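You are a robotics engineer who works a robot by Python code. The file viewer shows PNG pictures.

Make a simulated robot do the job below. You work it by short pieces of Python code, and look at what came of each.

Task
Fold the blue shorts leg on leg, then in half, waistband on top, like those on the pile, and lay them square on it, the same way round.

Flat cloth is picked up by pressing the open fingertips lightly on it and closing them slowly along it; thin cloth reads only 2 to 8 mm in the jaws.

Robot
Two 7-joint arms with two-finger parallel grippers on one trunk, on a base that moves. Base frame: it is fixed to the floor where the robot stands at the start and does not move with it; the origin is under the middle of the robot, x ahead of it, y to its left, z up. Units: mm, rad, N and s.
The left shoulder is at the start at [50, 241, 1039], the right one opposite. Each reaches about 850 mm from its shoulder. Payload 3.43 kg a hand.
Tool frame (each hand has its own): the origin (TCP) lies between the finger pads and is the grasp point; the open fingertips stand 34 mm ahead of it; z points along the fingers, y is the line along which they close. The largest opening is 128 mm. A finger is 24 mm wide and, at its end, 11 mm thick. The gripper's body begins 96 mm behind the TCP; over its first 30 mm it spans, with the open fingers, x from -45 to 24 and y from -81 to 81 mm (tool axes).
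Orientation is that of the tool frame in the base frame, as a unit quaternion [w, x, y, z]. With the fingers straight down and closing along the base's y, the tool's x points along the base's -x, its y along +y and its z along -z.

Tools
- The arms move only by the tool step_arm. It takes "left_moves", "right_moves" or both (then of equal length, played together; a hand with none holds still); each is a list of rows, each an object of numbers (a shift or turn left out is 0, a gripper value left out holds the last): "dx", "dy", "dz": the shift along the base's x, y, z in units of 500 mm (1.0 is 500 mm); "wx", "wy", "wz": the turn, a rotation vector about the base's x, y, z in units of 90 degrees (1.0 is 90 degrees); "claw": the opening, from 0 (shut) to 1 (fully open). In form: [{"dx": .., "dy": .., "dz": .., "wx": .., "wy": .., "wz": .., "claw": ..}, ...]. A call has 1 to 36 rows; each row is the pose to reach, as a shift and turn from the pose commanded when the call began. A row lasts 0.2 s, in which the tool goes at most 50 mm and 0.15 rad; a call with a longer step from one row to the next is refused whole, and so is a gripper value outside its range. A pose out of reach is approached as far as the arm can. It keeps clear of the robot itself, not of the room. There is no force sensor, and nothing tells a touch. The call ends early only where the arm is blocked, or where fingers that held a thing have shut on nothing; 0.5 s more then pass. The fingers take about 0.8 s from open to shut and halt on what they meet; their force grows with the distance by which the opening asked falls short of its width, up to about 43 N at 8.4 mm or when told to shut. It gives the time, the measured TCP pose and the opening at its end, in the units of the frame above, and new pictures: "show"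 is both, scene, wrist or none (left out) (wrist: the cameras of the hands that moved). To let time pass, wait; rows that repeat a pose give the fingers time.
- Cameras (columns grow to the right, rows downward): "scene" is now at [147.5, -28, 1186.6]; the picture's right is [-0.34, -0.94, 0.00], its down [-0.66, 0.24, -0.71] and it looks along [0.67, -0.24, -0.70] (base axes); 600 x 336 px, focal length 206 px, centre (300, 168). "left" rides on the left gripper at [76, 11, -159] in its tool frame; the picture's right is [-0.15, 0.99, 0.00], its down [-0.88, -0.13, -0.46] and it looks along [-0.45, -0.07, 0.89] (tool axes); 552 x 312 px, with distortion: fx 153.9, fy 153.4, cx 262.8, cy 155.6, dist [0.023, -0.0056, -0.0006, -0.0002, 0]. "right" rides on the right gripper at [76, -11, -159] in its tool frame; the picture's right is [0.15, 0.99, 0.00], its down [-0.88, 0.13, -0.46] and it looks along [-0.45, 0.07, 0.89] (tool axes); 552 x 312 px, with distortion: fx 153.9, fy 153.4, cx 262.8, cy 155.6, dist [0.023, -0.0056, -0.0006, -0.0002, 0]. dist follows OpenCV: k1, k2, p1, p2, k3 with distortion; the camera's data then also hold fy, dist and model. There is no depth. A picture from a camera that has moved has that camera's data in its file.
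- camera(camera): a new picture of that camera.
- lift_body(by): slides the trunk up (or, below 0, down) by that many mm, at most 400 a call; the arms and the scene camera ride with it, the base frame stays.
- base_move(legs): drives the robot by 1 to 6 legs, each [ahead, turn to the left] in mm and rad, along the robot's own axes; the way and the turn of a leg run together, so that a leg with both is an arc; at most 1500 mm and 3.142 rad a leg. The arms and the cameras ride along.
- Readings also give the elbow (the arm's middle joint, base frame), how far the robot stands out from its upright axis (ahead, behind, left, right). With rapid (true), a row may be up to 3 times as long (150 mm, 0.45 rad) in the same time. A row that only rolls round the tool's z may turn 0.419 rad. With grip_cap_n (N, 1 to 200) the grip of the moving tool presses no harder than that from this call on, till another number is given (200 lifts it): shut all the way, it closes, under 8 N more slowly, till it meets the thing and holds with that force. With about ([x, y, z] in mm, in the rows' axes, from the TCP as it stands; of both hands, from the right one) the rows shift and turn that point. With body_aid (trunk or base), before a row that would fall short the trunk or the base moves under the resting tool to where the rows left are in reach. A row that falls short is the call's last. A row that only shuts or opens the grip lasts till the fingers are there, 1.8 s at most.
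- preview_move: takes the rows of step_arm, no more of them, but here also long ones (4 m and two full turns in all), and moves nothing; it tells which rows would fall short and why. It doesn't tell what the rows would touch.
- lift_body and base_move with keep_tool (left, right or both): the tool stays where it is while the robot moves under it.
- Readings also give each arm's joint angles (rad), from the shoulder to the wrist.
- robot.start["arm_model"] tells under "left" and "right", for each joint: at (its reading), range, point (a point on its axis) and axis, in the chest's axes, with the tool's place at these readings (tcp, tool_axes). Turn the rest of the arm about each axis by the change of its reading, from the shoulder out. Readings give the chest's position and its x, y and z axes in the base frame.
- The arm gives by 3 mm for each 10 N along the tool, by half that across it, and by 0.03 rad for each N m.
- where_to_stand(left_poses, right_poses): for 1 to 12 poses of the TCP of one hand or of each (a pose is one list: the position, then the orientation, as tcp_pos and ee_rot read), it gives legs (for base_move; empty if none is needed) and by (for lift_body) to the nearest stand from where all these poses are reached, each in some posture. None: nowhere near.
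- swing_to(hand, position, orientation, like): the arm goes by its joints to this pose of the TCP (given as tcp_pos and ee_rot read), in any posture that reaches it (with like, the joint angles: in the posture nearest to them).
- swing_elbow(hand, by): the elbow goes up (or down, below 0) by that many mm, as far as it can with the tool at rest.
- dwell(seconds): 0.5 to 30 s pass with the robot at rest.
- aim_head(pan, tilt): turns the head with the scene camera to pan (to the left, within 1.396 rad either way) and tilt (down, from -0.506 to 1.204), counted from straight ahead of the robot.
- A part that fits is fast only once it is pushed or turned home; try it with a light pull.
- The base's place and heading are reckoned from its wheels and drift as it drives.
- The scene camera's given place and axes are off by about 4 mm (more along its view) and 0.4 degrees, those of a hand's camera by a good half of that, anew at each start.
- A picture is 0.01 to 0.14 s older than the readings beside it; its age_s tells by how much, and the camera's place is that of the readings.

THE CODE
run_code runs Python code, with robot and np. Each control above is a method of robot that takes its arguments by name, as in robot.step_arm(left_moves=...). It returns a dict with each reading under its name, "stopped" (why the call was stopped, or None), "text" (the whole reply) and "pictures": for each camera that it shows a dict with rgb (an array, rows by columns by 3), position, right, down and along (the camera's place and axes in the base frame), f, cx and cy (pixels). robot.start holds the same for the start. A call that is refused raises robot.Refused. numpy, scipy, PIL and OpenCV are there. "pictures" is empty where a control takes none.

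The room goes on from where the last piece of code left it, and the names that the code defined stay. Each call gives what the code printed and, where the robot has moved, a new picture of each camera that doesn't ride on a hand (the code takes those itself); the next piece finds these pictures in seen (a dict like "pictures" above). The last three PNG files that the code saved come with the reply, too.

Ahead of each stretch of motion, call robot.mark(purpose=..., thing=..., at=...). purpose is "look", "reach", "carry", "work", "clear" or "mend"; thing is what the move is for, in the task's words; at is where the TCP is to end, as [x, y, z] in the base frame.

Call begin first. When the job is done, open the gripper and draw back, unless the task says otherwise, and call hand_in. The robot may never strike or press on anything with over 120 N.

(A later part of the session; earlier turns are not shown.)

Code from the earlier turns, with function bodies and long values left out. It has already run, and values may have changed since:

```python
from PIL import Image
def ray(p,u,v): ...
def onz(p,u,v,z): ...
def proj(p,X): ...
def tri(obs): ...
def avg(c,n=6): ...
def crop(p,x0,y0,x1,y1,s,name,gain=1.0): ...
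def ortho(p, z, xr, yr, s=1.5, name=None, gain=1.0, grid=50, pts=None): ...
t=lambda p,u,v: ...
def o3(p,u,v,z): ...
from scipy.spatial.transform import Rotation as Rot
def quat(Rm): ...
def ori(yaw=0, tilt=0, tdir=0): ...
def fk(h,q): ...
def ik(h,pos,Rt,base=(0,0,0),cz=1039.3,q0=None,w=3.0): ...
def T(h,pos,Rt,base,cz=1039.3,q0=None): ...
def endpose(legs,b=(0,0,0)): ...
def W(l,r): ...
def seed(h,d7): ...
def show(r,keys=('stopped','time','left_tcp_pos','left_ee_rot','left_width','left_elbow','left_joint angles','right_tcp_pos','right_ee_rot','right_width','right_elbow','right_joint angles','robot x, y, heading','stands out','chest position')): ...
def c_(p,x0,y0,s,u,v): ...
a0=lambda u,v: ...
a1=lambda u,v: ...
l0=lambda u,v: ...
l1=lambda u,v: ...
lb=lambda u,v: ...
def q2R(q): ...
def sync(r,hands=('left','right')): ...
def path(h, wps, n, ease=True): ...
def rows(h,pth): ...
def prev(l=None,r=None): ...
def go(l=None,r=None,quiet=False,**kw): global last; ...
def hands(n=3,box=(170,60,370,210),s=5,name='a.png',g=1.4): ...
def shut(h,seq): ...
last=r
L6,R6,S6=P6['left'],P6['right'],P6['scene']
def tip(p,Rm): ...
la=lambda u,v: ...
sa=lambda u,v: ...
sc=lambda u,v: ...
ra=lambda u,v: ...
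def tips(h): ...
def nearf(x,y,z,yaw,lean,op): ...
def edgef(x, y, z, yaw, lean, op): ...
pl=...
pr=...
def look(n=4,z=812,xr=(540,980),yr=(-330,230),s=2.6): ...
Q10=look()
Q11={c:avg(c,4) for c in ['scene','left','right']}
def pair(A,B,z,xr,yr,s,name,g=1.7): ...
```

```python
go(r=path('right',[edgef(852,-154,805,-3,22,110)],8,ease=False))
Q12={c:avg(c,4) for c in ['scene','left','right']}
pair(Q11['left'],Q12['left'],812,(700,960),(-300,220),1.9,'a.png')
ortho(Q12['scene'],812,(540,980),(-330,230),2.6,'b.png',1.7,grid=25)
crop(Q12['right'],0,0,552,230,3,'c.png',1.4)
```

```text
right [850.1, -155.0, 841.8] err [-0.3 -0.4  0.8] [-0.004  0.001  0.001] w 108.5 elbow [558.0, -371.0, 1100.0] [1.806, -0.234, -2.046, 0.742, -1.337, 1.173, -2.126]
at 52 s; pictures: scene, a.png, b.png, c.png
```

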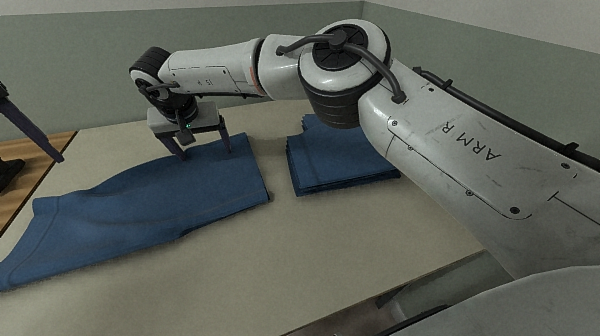

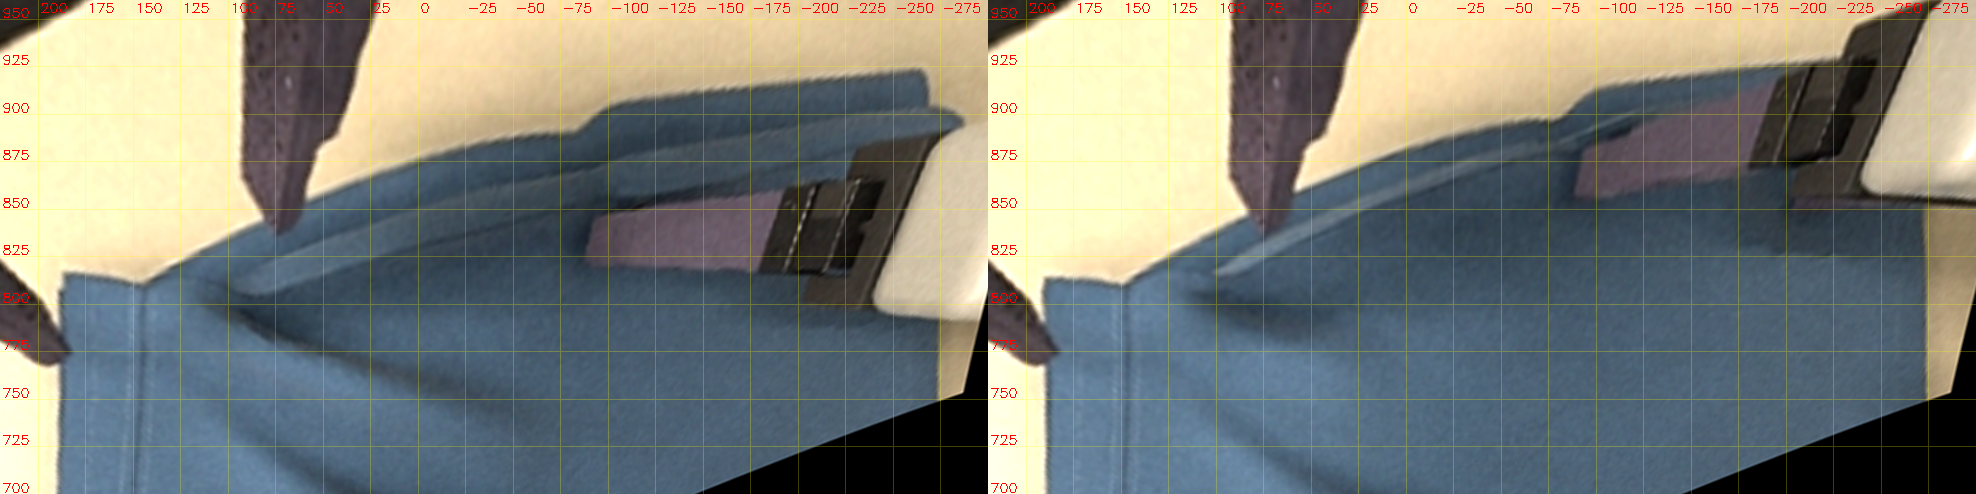

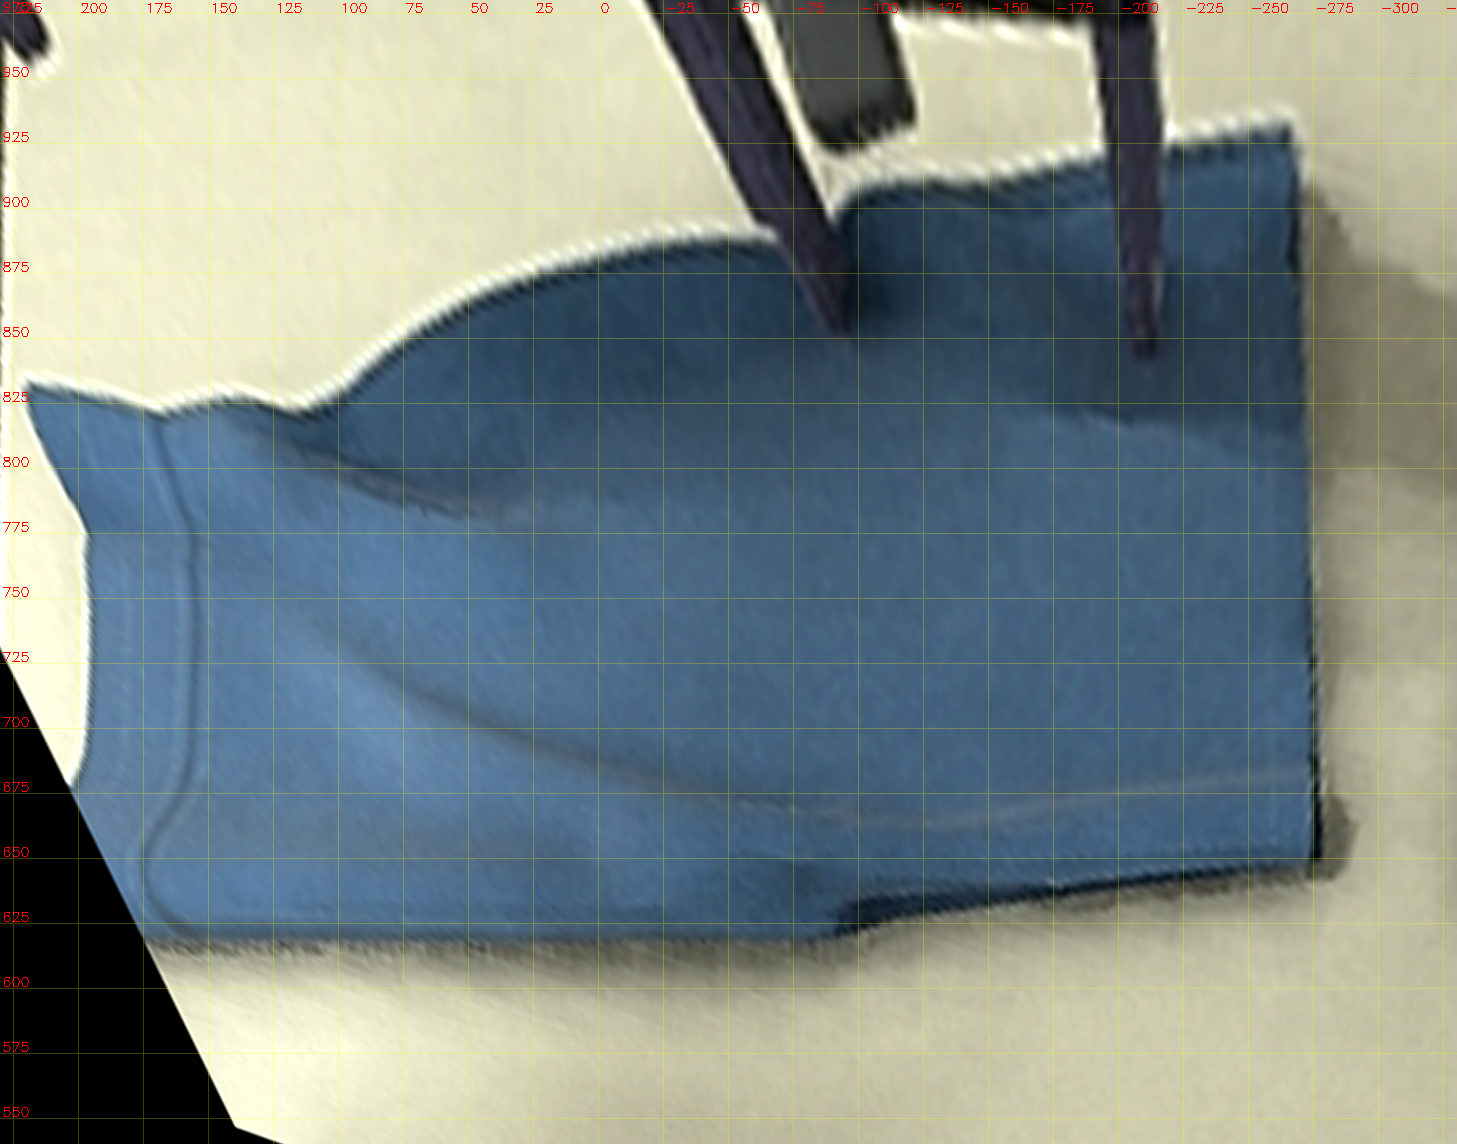

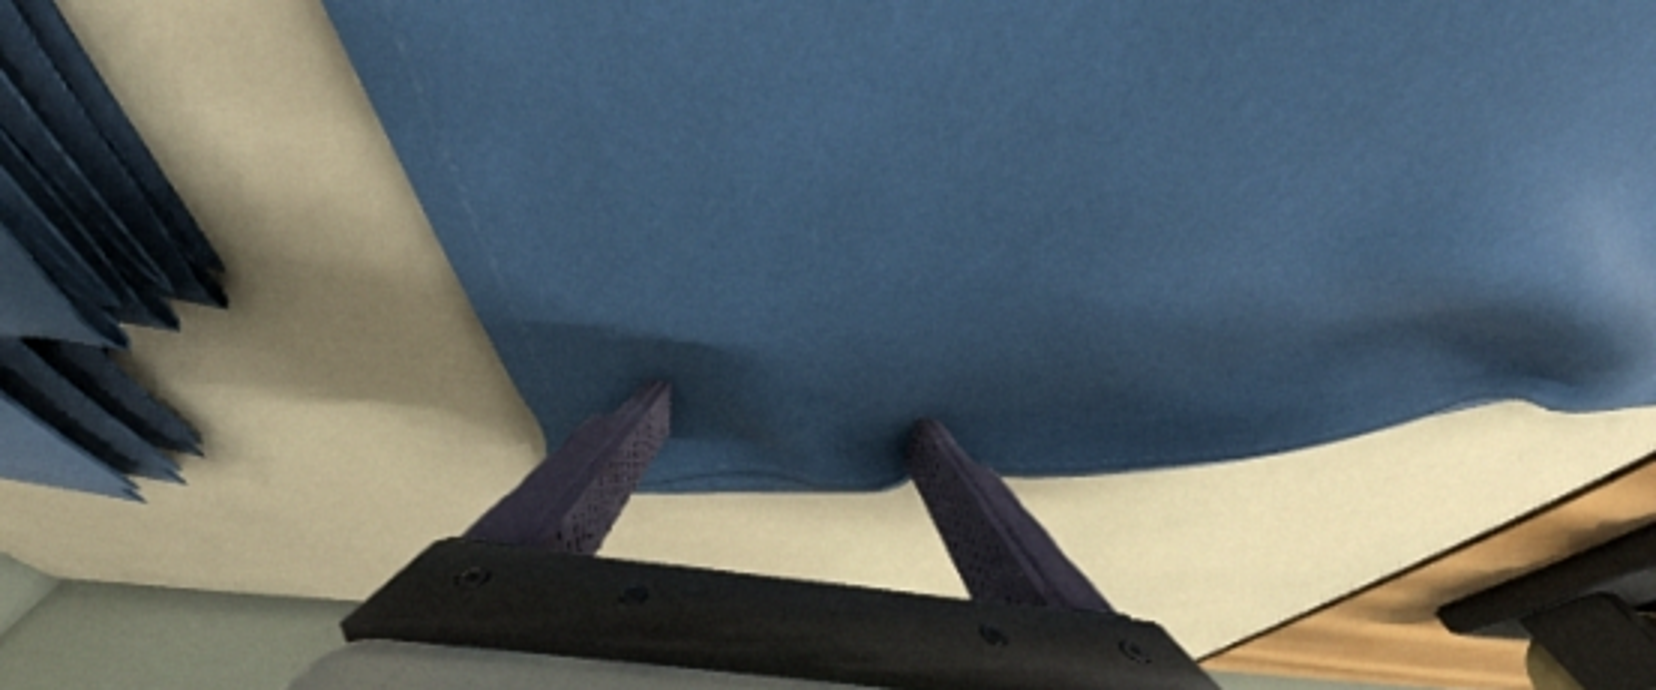

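```python
def ori2(yaw,lean,side=0,rot=0):
    # down pose with yaw (0/180), leaned forward about y, then toward -y by side, whole turned about z by rot
    return Rot.from_euler('z',rot,degrees=True).as_matrix()@Rot.from_euler('x',-side,degrees=True).as_matrix()@ori(yaw,lean)
print(ori2(0,30,10)[:,2])
def segd(a,b,c,d):
    s=np.linspace(0,1,25)[:,None]; A=a+(b-a)*s; B=c+(d-c)*s
    return np.min(np.linalg.norm(A[:,None]-B[None],axis=2))
def caps(pts,p,Rm):
    X,Y,Z=Rm.T
    return [('up',pts[1],pts[3],62),('fore',pts[3],pts[5],52),('wr',pts[5],p-130*Z,48),('body',p-112*Z-60*Y-10*X,p-112*Z+60*Y-10*X,38),('cam',p-165*Z,p-165*Z+80*X,28),('con',p-150*Z-45*X,p-120*Z-45*X,18)]
def chk(pl_,Rl_,pr_,Rr_,b,ql,qr,tag=''):
    ql,el,ptl=ik('left',pl_,Rl_,b,q0=ql); qr,er,ptr=ik('right',pr_,Rr_,b,q0=qr)
    best=min((segd(a[1],a[2],c[1],c[2])-a[3]-c[3],a[0],c[0]) for a in caps(ptl,np.array(pl_,float),Rl_) for c in caps(ptr,np.array(pr_,float),Rr_))
    print(tag,'err %.0f %.0f'%(el,er),'gap %.0f %s %s'%best,'qL',ql.round(2),'qR',qr.round(2),'elbR',ptr[3].round(0))
    return ql,qr
qlc=np.array(last['left_joint angles']); qrc=np.array(last['right_joint angles'])
B0=(216,-219,0)
for ln in (20,25,30):
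    ql=qlc.copy(); ql[6]=0.4; qr=qrc.copy()
    Rl=ori2(180,ln); Rr=ori2(0,ln)
    ql,qr=chk(tip([850,-73,810],Rl),Rl,tip([655,-73,810],Rr),Rr,B0,ql,qr,'pick%d'%ln)
    ql,qr=chk(tip([850,-100,1105],Rl),Rl,tip([655,-100,1105],Rr),Rr,B0,ql,qr,' high')
    for hd in (-0.72,):
        B=(216,-219,hd); a,b_=ql,qr
        for (y,z,sd) in ((-340,1090,0),(-400,1035,0),(-470,990,5),(-530,940,10),(-590,865,15)):
            Rl=ori2(180,ln,sd,-6); Rr=ori2(0,ln,0,-6); x0=648+(y+590)*0.1
            a,b_=chk(tip([x0+194,y-20,z],Rl),Rl,tip([x0,y,z],Rr),Rr,B,a,b_,'  lay %d'%y)
```

```text
[ 0.5        -0.15038373 -0.85286853]
pick20 err 0 0 gap 34 fore fore qL [ 1.85  0.43 -1.95  1.35 -1.54  1.16  0.92] qR [ 2.06 -0.3  -1.95  1.42 -1.36  1.18 -1.49] elbR [ 527. -352. 1169.]
 high err 0 0 gap -61 fore body qL [ 2.19  0.06 -1.73  0.54 -1.31  1.73  0.48] qR [ 2.42 -0.24 -1.61  0.91 -1.09  1.74 -1.96] elbR [ 463. -366. 1260.]
  lay -340 err 0 4 gap 18 fore body qL [ 2.3   0.54 -1.88  1.03 -1.39  1.8   1.01] qR [ 2.36 -0.35 -1.56  0.81 -1.04  1.57 -2.51] elbR [ 327. -470. 1242.]
  lay -400 err 0 0 gap 36 fore body qL [ 2.19  0.44 -1.88  1.02 -1.4   1.69  1.11] qR [ 2.26 -0.17 -1.64  1.08 -1.09  1.45 -2.48] elbR [ 317. -534. 1231.]
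  lay -470 err 0 0 gap 54 fore body qL [ 2.08  0.34 -1.87  0.94 -1.41  1.54  1.18] qR [ 2.17  0.01 -1.72  1.26 -1.16  1.35 -2.52] elbR [ 299. -590. 1213.]
  lay -530 err 0 0 gap 68 fore body qL [ 1.96  0.25 -1.86  0.87 -1.43  1.39  1.24] qR [ 2.09  0.14 -1.79  1.36 -1.23  1.26 -2.57] elbR [ 283. -631. 1188.]
  lay -590 err 0 0 gap 73 con con qL [ 1.8   0.14 -1.87  0.75 -1.47  1.2   1.28] qR [ 1.96  0.25 -1.88  1.41 -1.33  1.13 -2.64] elbR [ 269. -665. 1150.]
pick25 err 0 0 gap 44 fore fore qL [ 1.85  0.48 -1.93  1.47 -1.68  1.12  1.04] qR [ 2.08 -0.31 -1.96  1.49 -1.46  1.17 -1.38] elbR [ 522. -348. 1174.]
 high err 0 0 gap -44 fore body qL [ 2.2   0.18 -1.68  0.81 -1.38  1.64  0.63] qR [ 2.43 -0.2  -1.59  1.04 -1.16  1.69 -1.88] elbR [ 462. -378. 1266.]
  lay -340 err 0 0 gap 23 fore body qL [ 2.3   0.59 -1.83  1.18 -1.49  1.77  1.1 ] qR [ 2.32 -0.29 -1.48  0.95 -1.18  1.53 -2.41] elbR [ 325. -490. 1240.]
  lay -400 err 0 0 gap 39 fore body qL [ 2.18  0.49 -1.84  1.16 -1.51  1.67  1.2 ] qR [ 2.21 -0.1  -1.56  1.24 -1.25  1.41 -2.37] elbR [ 312. -558. 1223.]
  lay -470 err 0 0 gap 54 fore body qL [ 2.07  0.38 -1.83  1.08 -1.53  1.53  1.28] qR [ 2.12  0.08 -1.63  1.4  -1.32  1.32 -2.41] elbR [ 291. -613. 1199.]
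  lay -530 err 0 0 gap 65 fore body qL [ 1.96  0.29 -1.83  1.   -1.56  1.38  1.36] qR [ 2.02  0.22 -1.7   1.48 -1.39  1.24 -2.47] elbR [ 271. -652. 1171.]
  lay -590 err 0 0 gap 72 fore body qL [ 1.8   0.17 -1.85  0.88 -1.62  1.19  1.42] qR [ 1.9   0.33 -1.79  1.53 -1.5   1.11 -2.55] elbR [ 254. -684. 1131.]
pick30 err 0 0 gap 41 fore con qL [ 1.82  0.53 -1.91  1.57 -1.84  1.11  1.15] qR [ 2.09 -0.33 -1.96  1.55 -1.57  1.18 -1.26] elbR [ 520. -343. 1175.]
 high err 0 0 gap -34 fore body qL [ 2.19  0.27 -1.63  1.01 -1.48  1.59  0.74] qR [ 2.43 -0.17 -1.56  1.16 -1.25  1.66 -1.8 ] elbR [ 462. -387. 1268.]
  lay -340 err 0 0 gap 25 fore body qL [ 2.28  0.64 -1.76  1.3  -1.59  1.77  1.17] qR [ 2.31 -0.22 -1.45  1.12 -1.28  1.46 -2.31] elbR [ 317. -512. 1241.]
  lay -400 err 0 0 gap 39 fore body qL [ 2.16  0.53 -1.79  1.28 -1.62  1.67  1.28] qR [ 2.19 -0.04 -1.53  1.37 -1.35  1.35 -2.27] elbR [ 304. -575. 1220.]
  lay -470 err 0 0 gap 51 fore body qL [ 2.05  0.41 -1.78  1.2  -1.66  1.53  1.38] qR [ 2.1   0.14 -1.61  1.52 -1.43  1.27 -2.32] elbR [ 281. -628. 1194.]
  lay -530 err 0 0 gap 59 fore con qL [ 1.94  0.31 -1.79  1.11 -1.71  1.39  1.46] qR [ 2.    0.28 -1.68  1.6  -1.51  1.18 -2.39] elbR [ 259. -665. 1164.]
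  lay -590 err 0 0 gap 64 fore body qL [ 1.78  0.2  -1.82  0.98 -1.78  1.2   1.55] qR [ 1.87  0.4  -1.78  1.63 -1.62  1.05 -2.46] elbR [ 239. -695. 1123.]
at 52 s; pictures: none, as the robot has not moved
```

```python
ql=qlc.copy(); ql[6]=0.4; qr=qrc.copy()
def pairpose(xn,yn,z,rot,d=195,ll=20,lr=20,sl=0,sr=0):
    Rl=ori2(180,ll,sl,rot); Rr=ori2(0,lr,sr,rot); a=np.radians(rot)
    return tip([xn+d*np.cos(a),yn+d*np.sin(a),z],Rl),Rl,tip([xn,yn,z],Rr),Rr
for a in [(655,-73,810,0),(655,-75,880,2),(657,-78,950,9),(660,-78,1020,18),(663,-66,1100,28)]:
    ql,qr=chk(*pairpose(*a),B0,ql,qr,'lift%d'%a[2])
B=(216,-219,-0.6)
for a in [(672,-345,1100,-6,195,20,20,0),(666,-410,1040,-6,195,20,20,3),(660,-475,992,-6,195,20,17,10),(654,-535,940,-6,195,20,13,17),(648,-590,865,-6,195,20,10,24)]:
    ql,qr=chk(*pairpose(*a),B,ql,qr,'lay%d'%a[2])
B=(216,-219,-0.75)
for a in [(660,-475,992,-6,195,20,17,4),(654,-535,940,-6,195,20,13,8),(648,-590,865,-6,195,20,10,12)]:
    ql,qr=chk(*pairpose(*a),B,ql,qr,'lay75 %d'%a[2])
```

```text
lift810 err 0 0 gap 34 fore fore qL [ 1.85  0.43 -1.95  1.35 -1.54  1.16  0.92] qR [ 2.06 -0.3  -1.95  1.42 -1.36  1.18 -1.49] elbR [ 527. -352. 1169.]
lift880 err 0 0 gap 34 fore fore qL [ 1.96  0.43 -1.9   1.3  -1.46  1.29  0.89] qR [ 2.15 -0.24 -1.84  1.4  -1.28  1.28 -1.61] elbR [ 517. -368. 1198.]
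lift950 err 0 0 gap 28 fore body qL [ 2.06  0.41 -1.87  1.2  -1.4   1.43  0.91] qR [ 2.22 -0.17 -1.73  1.34 -1.22  1.38 -1.82] elbR [ 508. -387. 1219.]
lift1020 err 0 0 gap 17 fore body qL [ 2.16  0.37 -1.86  1.04 -1.36  1.59  0.93] qR [ 2.27 -0.15 -1.63  1.22 -1.17  1.49 -2.08] elbR [ 499. -396. 1234.]
lift1100 err 0 0 gap -2 fore body qL [ 2.25  0.29 -1.86  0.76 -1.35  1.77  0.88] qR [ 2.33 -0.23 -1.53  0.9  -1.12  1.64 -2.42] elbR [ 480. -371. 1246.]
lay1100 err 0 0 gap -2 fore body qL [ 2.25  0.29 -1.87  0.76 -1.35  1.77  0.88] qR [ 2.33 -0.23 -1.53  0.89 -1.12  1.64 -2.43] elbR [ 349. -494. 1245.]
lay1040 err 0 0 gap 27 fore body qL [ 2.14  0.23 -1.86  0.79 -1.35  1.63  1.01] qR [ 2.22  0.   -1.6   1.23 -1.18  1.5  -2.38] elbR [ 335. -570. 1227.]
lay992 err 0 0 gap 48 fore body qL [ 2.04  0.17 -1.84  0.78 -1.35  1.46  1.11] qR [ 2.13  0.14 -1.67  1.32 -1.22  1.47 -2.46] elbR [ 325. -615. 1202.]
lay940 err 0 0 gap 57 con body qL [ 1.92  0.12 -1.83  0.77 -1.37  1.27  1.19] qR [ 2.03  0.24 -1.73  1.32 -1.25  1.45 -2.57] elbR [ 318. -646. 1173.]
lay865 err 0 0 gap 49 con body qL [ 1.77  0.06 -1.84  0.74 -1.42  1.04  1.26] qR [ 1.91  0.31 -1.81  1.31 -1.31  1.38 -2.68] elbR [ 313. -671. 1135.]
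lay75 992 err 0 0 gap 48 fore body qL [ 2.1   0.35 -1.92  0.94 -1.38  1.55  1.18] qR [ 2.11 -0.06 -1.63  1.12 -1.2   1.47 -2.58] elbR [ 309. -582. 1196.]
lay75 940 err 0 0 gap 48 con con qL [ 1.98  0.24 -1.92  0.84 -1.39  1.41  1.23] qR [ 2.    0.01 -1.7   1.1  -1.23  1.46 -2.7 ] elbR [ 306. -610. 1167.]
lay75 865 err 0 0 gap 43 con con qL [ 1.82  0.13 -1.93  0.72 -1.43  1.24  1.26] qR [ 1.87  0.07 -1.77  1.08 -1.28  1.39 -2.81] elbR [ 305. -634. 1127.]
at 52 s; pictures: none, as the robot has not moved
```

```python
def chkpath(pl,pr,b,step=3,cz=None):
    ql=np.array(last['left_joint angles']); qr=np.array(last['right_joint angles']); out=[]
    for i in list(range(0,len(pl),step))+[len(pl)-1]:
        ql,el,ptl=ik('left',pl[i][0],pl[i][1],b,q0=ql); qr,er,ptr=ik('right',pr[i][0],pr[i][1],b,q0=qr)
        best=min((segd(a[1],a[2],c[1],c[2])-a[3]-c[3],a[0],c[0]) for a in caps(ptl,pl[i][0],pl[i][1]) for c in caps(ptr,pr[i][0],pr[i][1]))
        out.append((i,round(el),round(er),round(best[0]),best[1],best[2],ptr[3].round(0).tolist()))
    for o in out: print(o)
pLh,Rl,pRh,Rr=pairpose(652,-73,862,0,204,20,22)
pl=path('left',[([800,115,950],ori(80,7),74),([830,50,935],ori(130,14),68),(pLh,Rl,62)],22,ease=False)
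pr=path('right',[([815,-150,885],ori2(0,22),100),([690,-115,900],ori2(0,22),75),(pRh,Rr,62)],22,ease=False)
pr=path('right',[([845,-153,872],None,105),([770,-138,895],ori2(0,22),90),([690,-112,900],None,75),([650,-88,897],None,65),(pRh,Rr,62)],22,ease=False)
chkpath(pl,pr,B0); prev(pl,pr)
```

```text
(0, 0, 0, 131, 'body', 'body', [557.0, -372.0, 1103.0])
(3, 0, 0, 133, 'cam', 'fore', [554.0, -373.0, 1115.0])
(6, 0, 0, 104, 'cam', 'body', [549.0, -391.0, 1146.0])
(9, 0, 0, 99, 'cam', 'body', [538.0, -400.0, 1177.0])
(12, 0, 0, 61, 'body', 'body', [526.0, -393.0, 1195.0])
(15, 0, 0, 61, 'body', 'body', [518.0, -379.0, 1202.0])
(18, 0, 0, 75, 'fore', 'fore', [513.0, -367.0, 1202.0])
(21, 0, 0, 34, 'fore', 'fore', [511.0, -358.0, 1200.0])
(21, 0, 0, 34, 'fore', 'fore', [511.0, -358.0, 1200.0])
every row is in reach
at 52 s; pictures: scene
```

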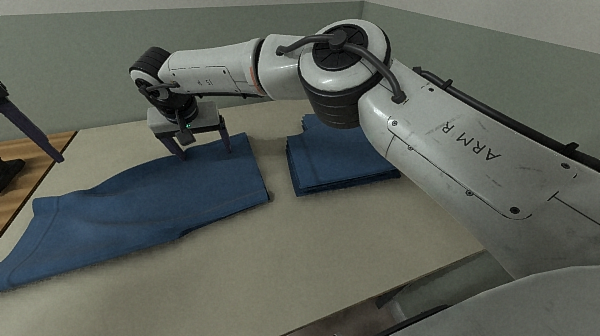

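```python
robot.mark(purpose='reach',thing='blue shorts, both ends of the cross fold',at=[640,-73,840])
go(pl,pr)
Q13=look(4)
```

```text
left [844.6, -73.2, 893.9] err [ 0.2 -0.2 -0. ] [-0.001  0.001  0.004] w 62.6 elbow [534.0, 111.0, 1170.0] [2.059, 0.346, -2.157, 1.281, -1.262, 1.107, 0.824]
right [639.9, -73.4, 893.3] err [ 0.6 -0.4 -0.2] [ 0.002 -0.005 -0.002] w 61.4 elbow [521.0, -362.0, 1189.0] [2.119, -0.258, -1.852, 1.438, -1.367, 1.278, -1.494]
at 57 s; pictures: scene, a.png, b.png, c.png
```

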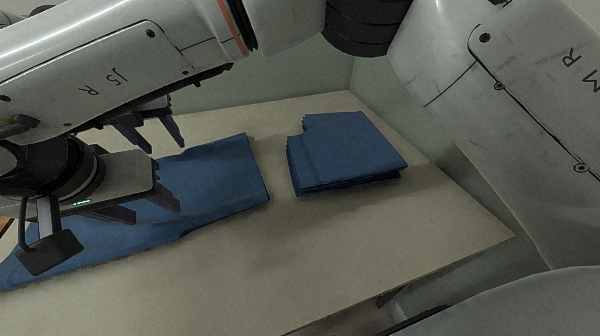

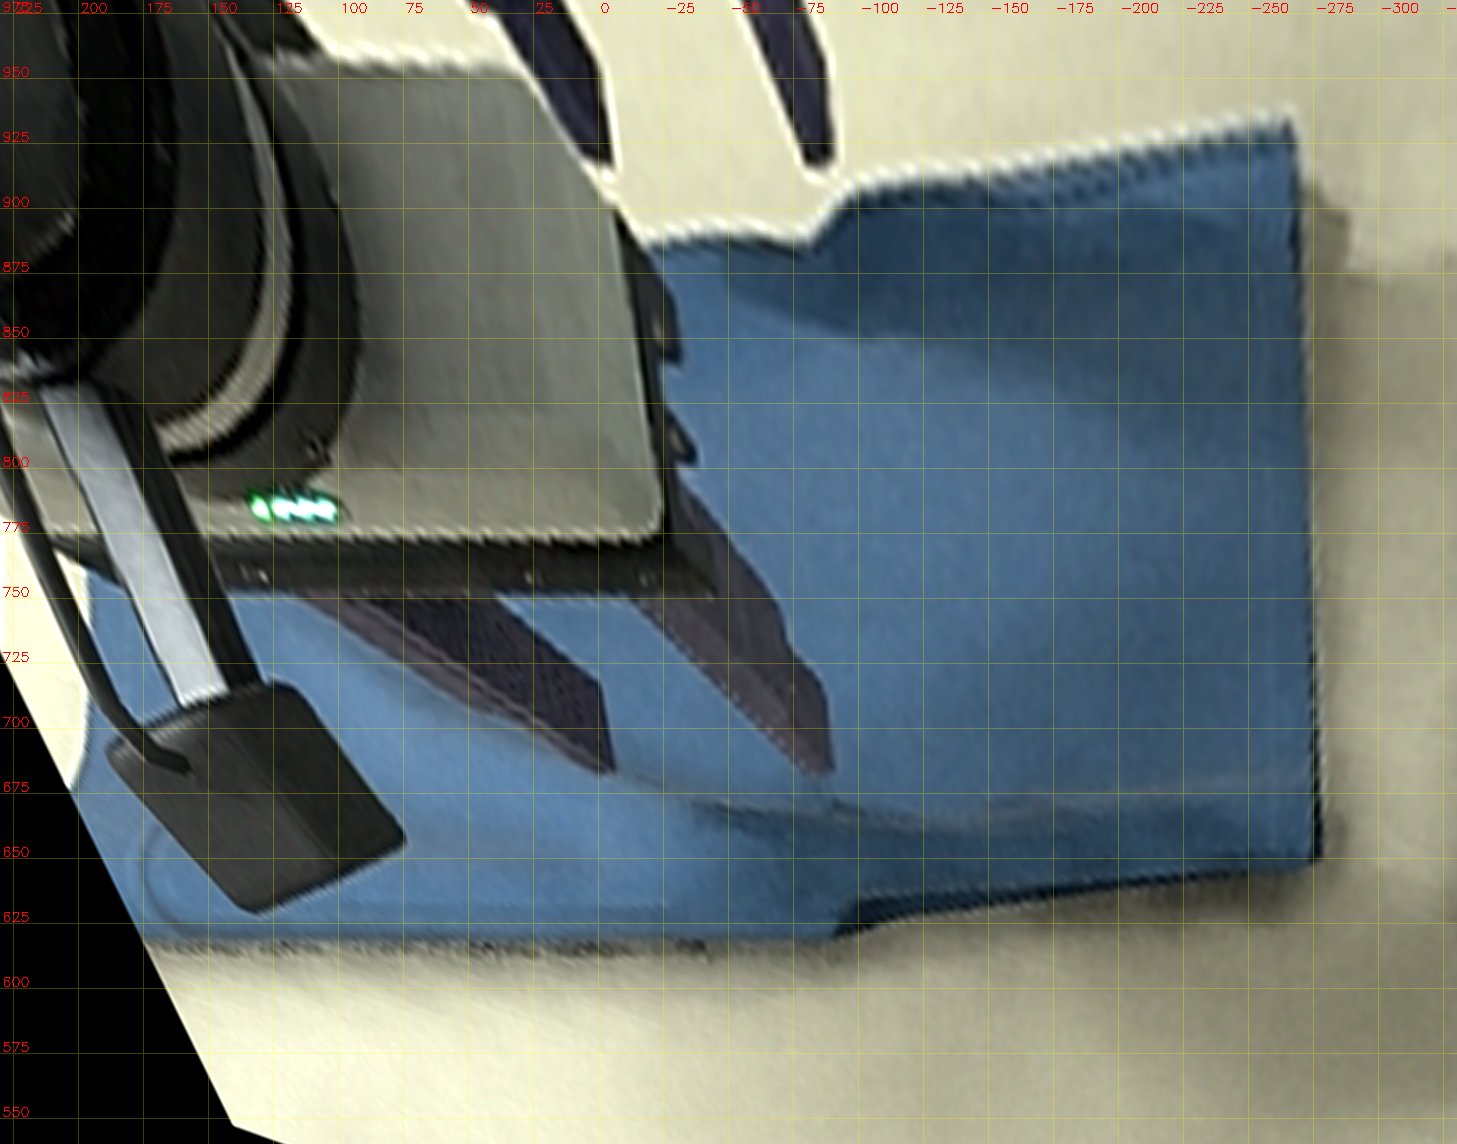

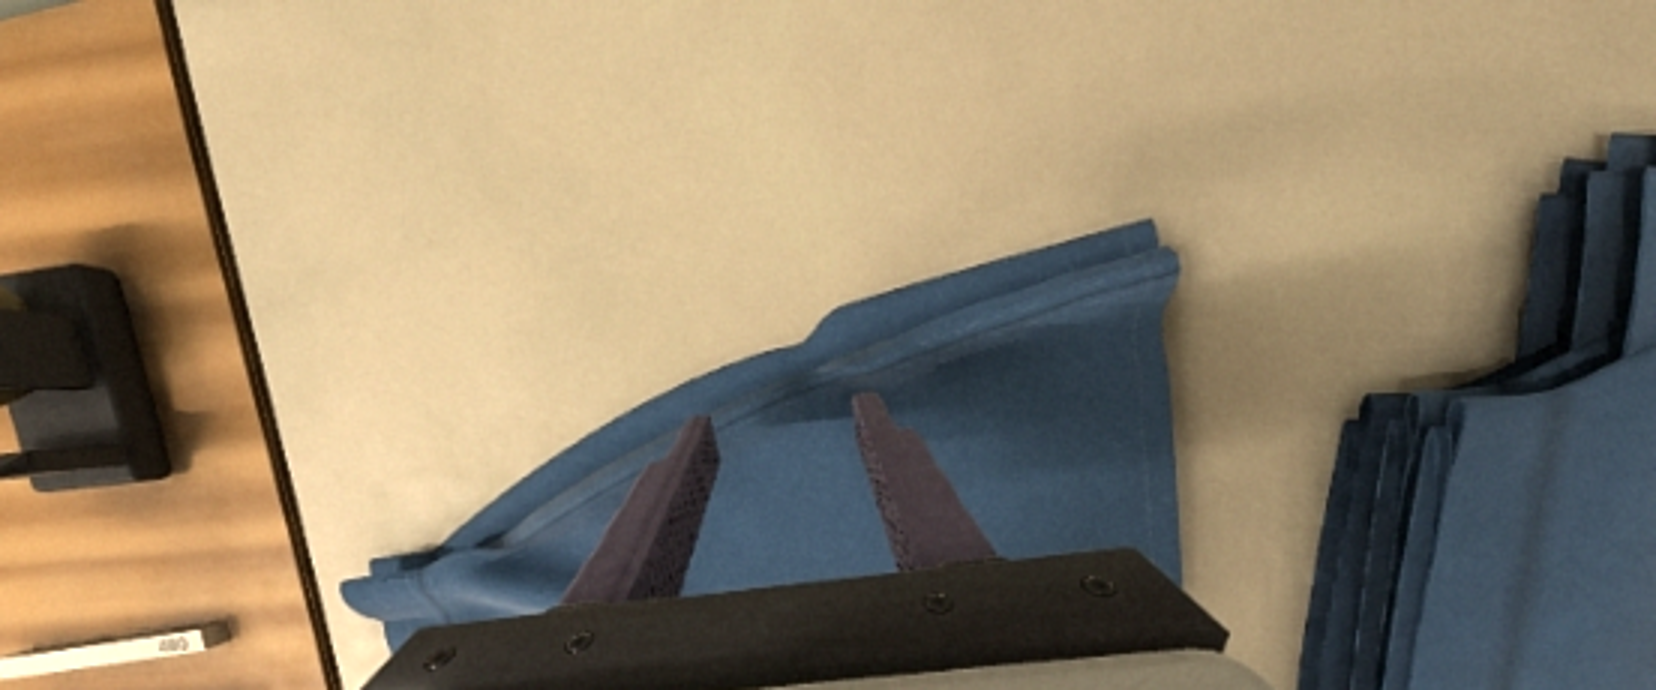

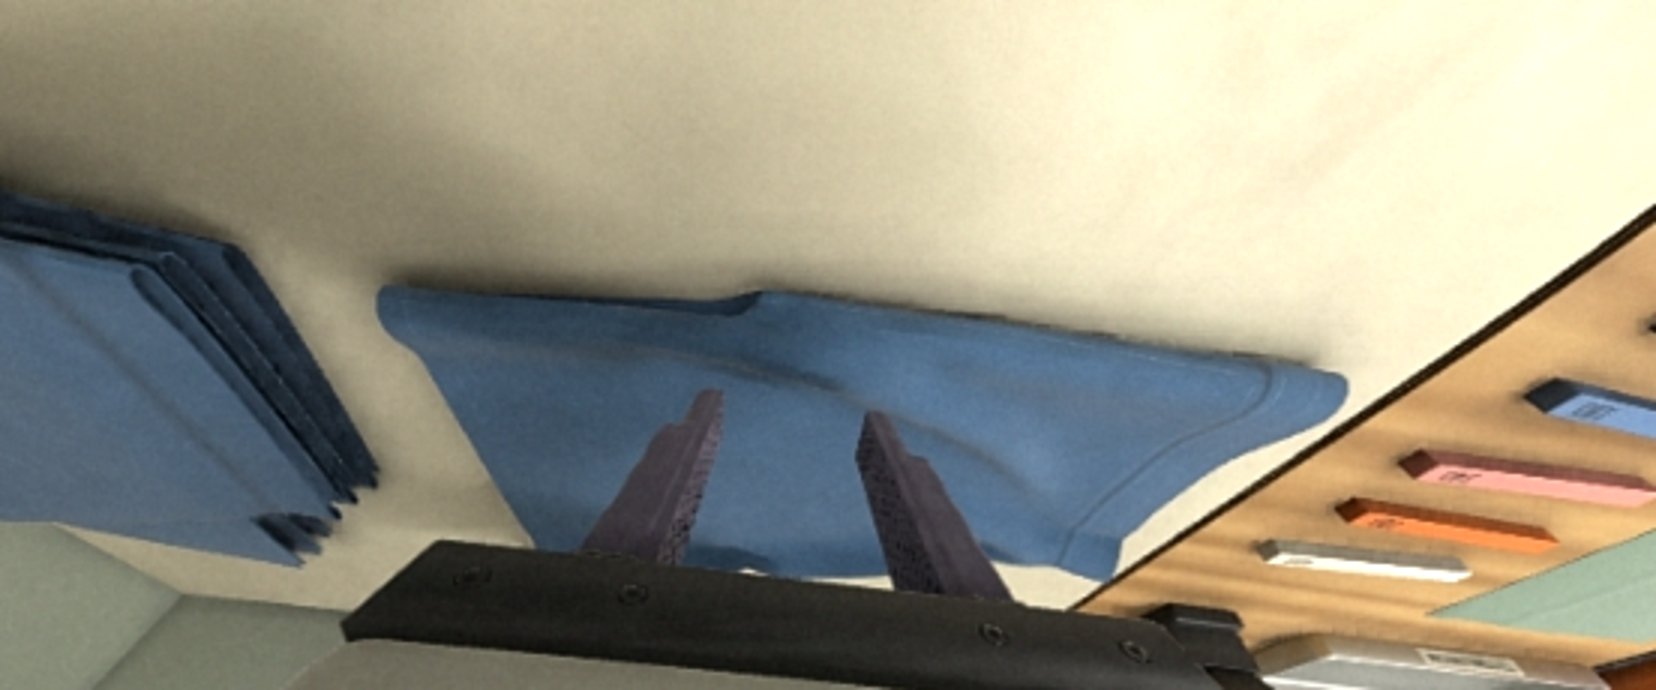

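```python
L13,R13,S13=Q13['left'],Q13['right'],Q13['scene']
ortho(L13,810,(740,980),(-480,230),2.6,'a.png',1.6,grid=25)
ortho(R13,810,(560,900),(-480,230),2.6,'b.png',1.5,grid=25)
print('crotch',tri([t(R13,762,292),c_(S13,0,0,1,*proj(S13,[620,-88,812])[0])]))
print('hem outer lower',o3(L13,1152,220,805),'waist lower corner',o3(L13,370,560,806))
print('pile waist far',tri([t(L13,1462,403),t(S6,861,408)]))
```

```text
crotch (array([613.1, -92.6, 822.7]), [0.4, 0.4])
hem outer lower [ 935. -270.  805.] waist lower corner [807. 195. 806.]
pile waist far (array([ 826.2, -373.9,  841. ]), [0.6, 0.6])
at 57 s; pictures: a.png, b.png
```

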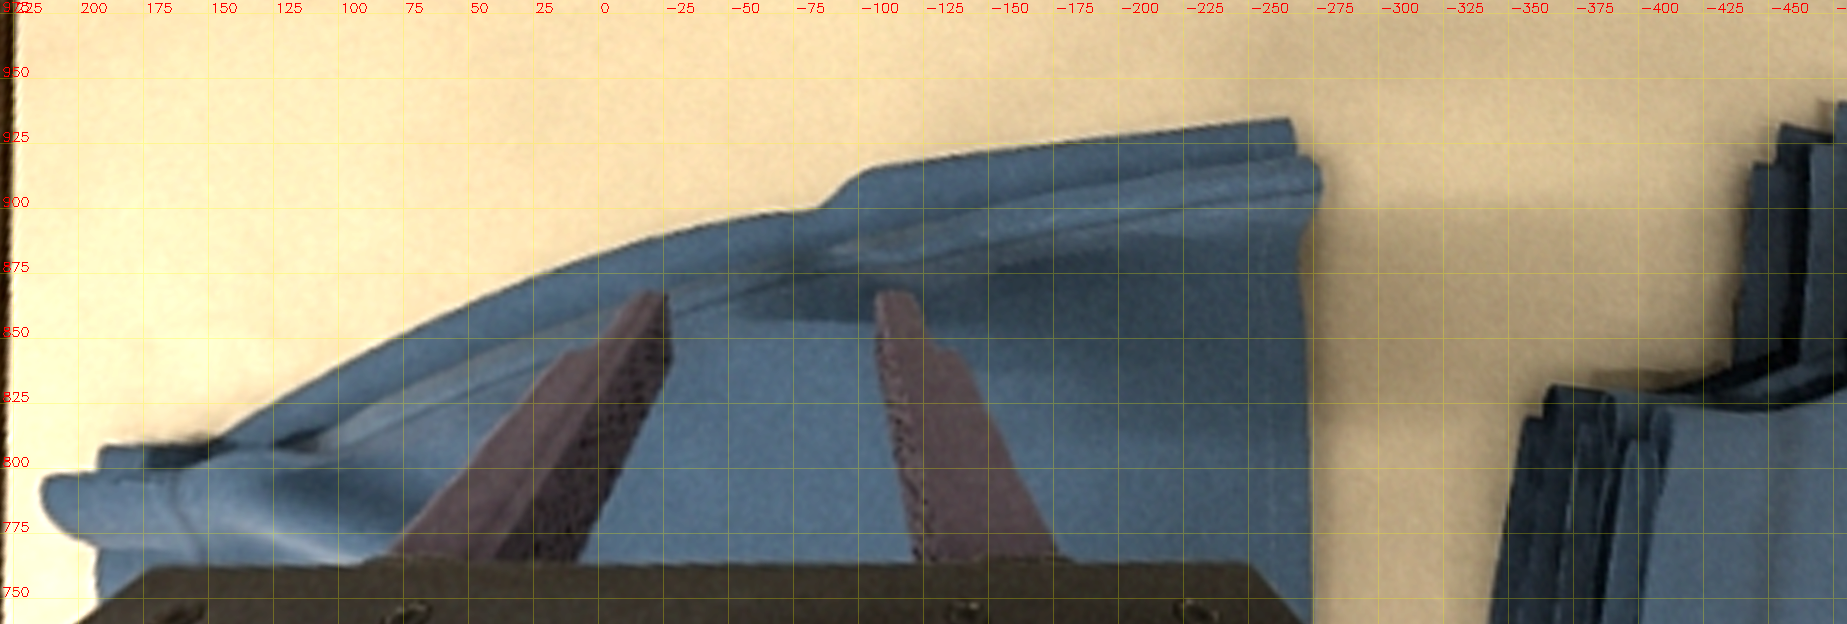

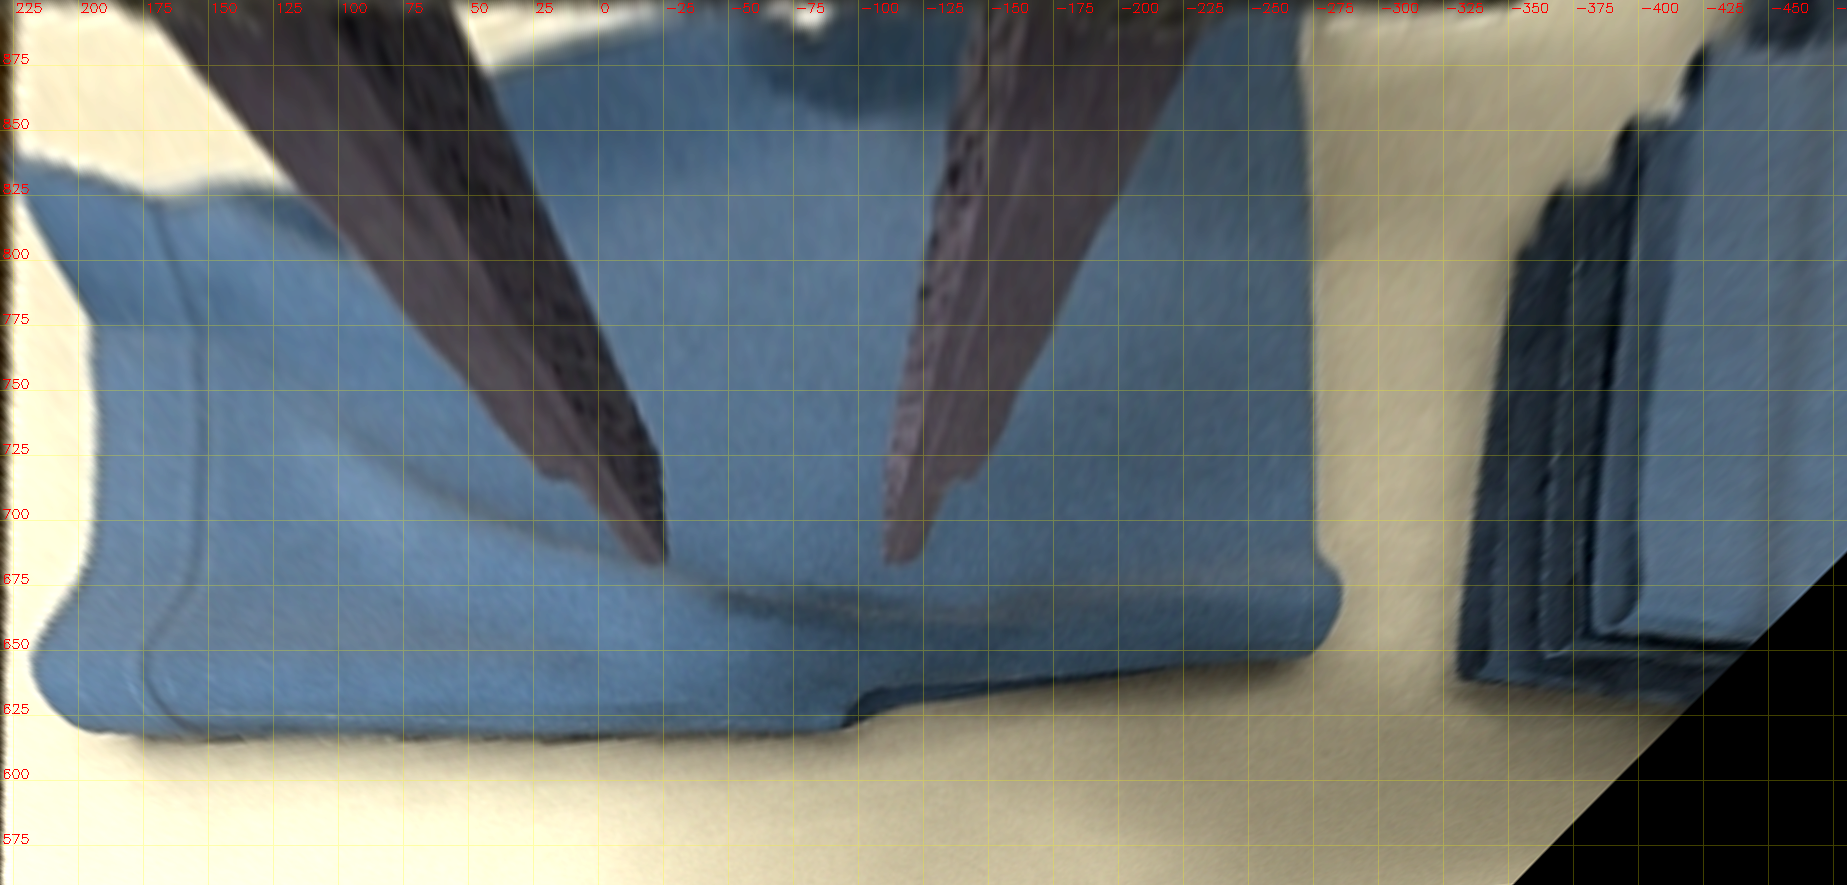

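```python
yF=-71
pl=path('left',[edgef(836,yF,830,180,20,62),edgef(835,yF,808,180,20,62),edgef(839,yF,805,180,20,62),edgef(848,yF,805,180,20,62),edgef(849,yF,802.5,180,20,62)],15,ease=False)
pr=path('right',[edgef(643,yF,850,0,22,62),edgef(644,yF,842,0,22,62),edgef(645,yF,830,0,22,62),edgef(645,yF,815,0,22,62),edgef(645,yF,802.5,0,22,62)],15,ease=False)
prev(pl,pr)
go(pl,pr)
Q14=look(4)
```

```text
every row is in reach
left [848.2, -71.3, 840.7] err [-0.4 -0.3  2.1] [0.002 0.001 0.002] w 61.7 elbow [544.0, 111.0, 1145.0] [1.974, 0.342, -2.19, 1.29, -1.325, 1.016, 0.86]
right [643.3, -70.7, 840.5] err [-0.1  0.3  2. ] [ 0.003 -0.005 -0.004] w 61.4 elbow [537.0, -356.0, 1152.0] [1.988, -0.281, -1.89, 1.442, -1.499, 1.25, -1.431]
at 60 s; pictures: scene, a.png, b.png, c.png
```

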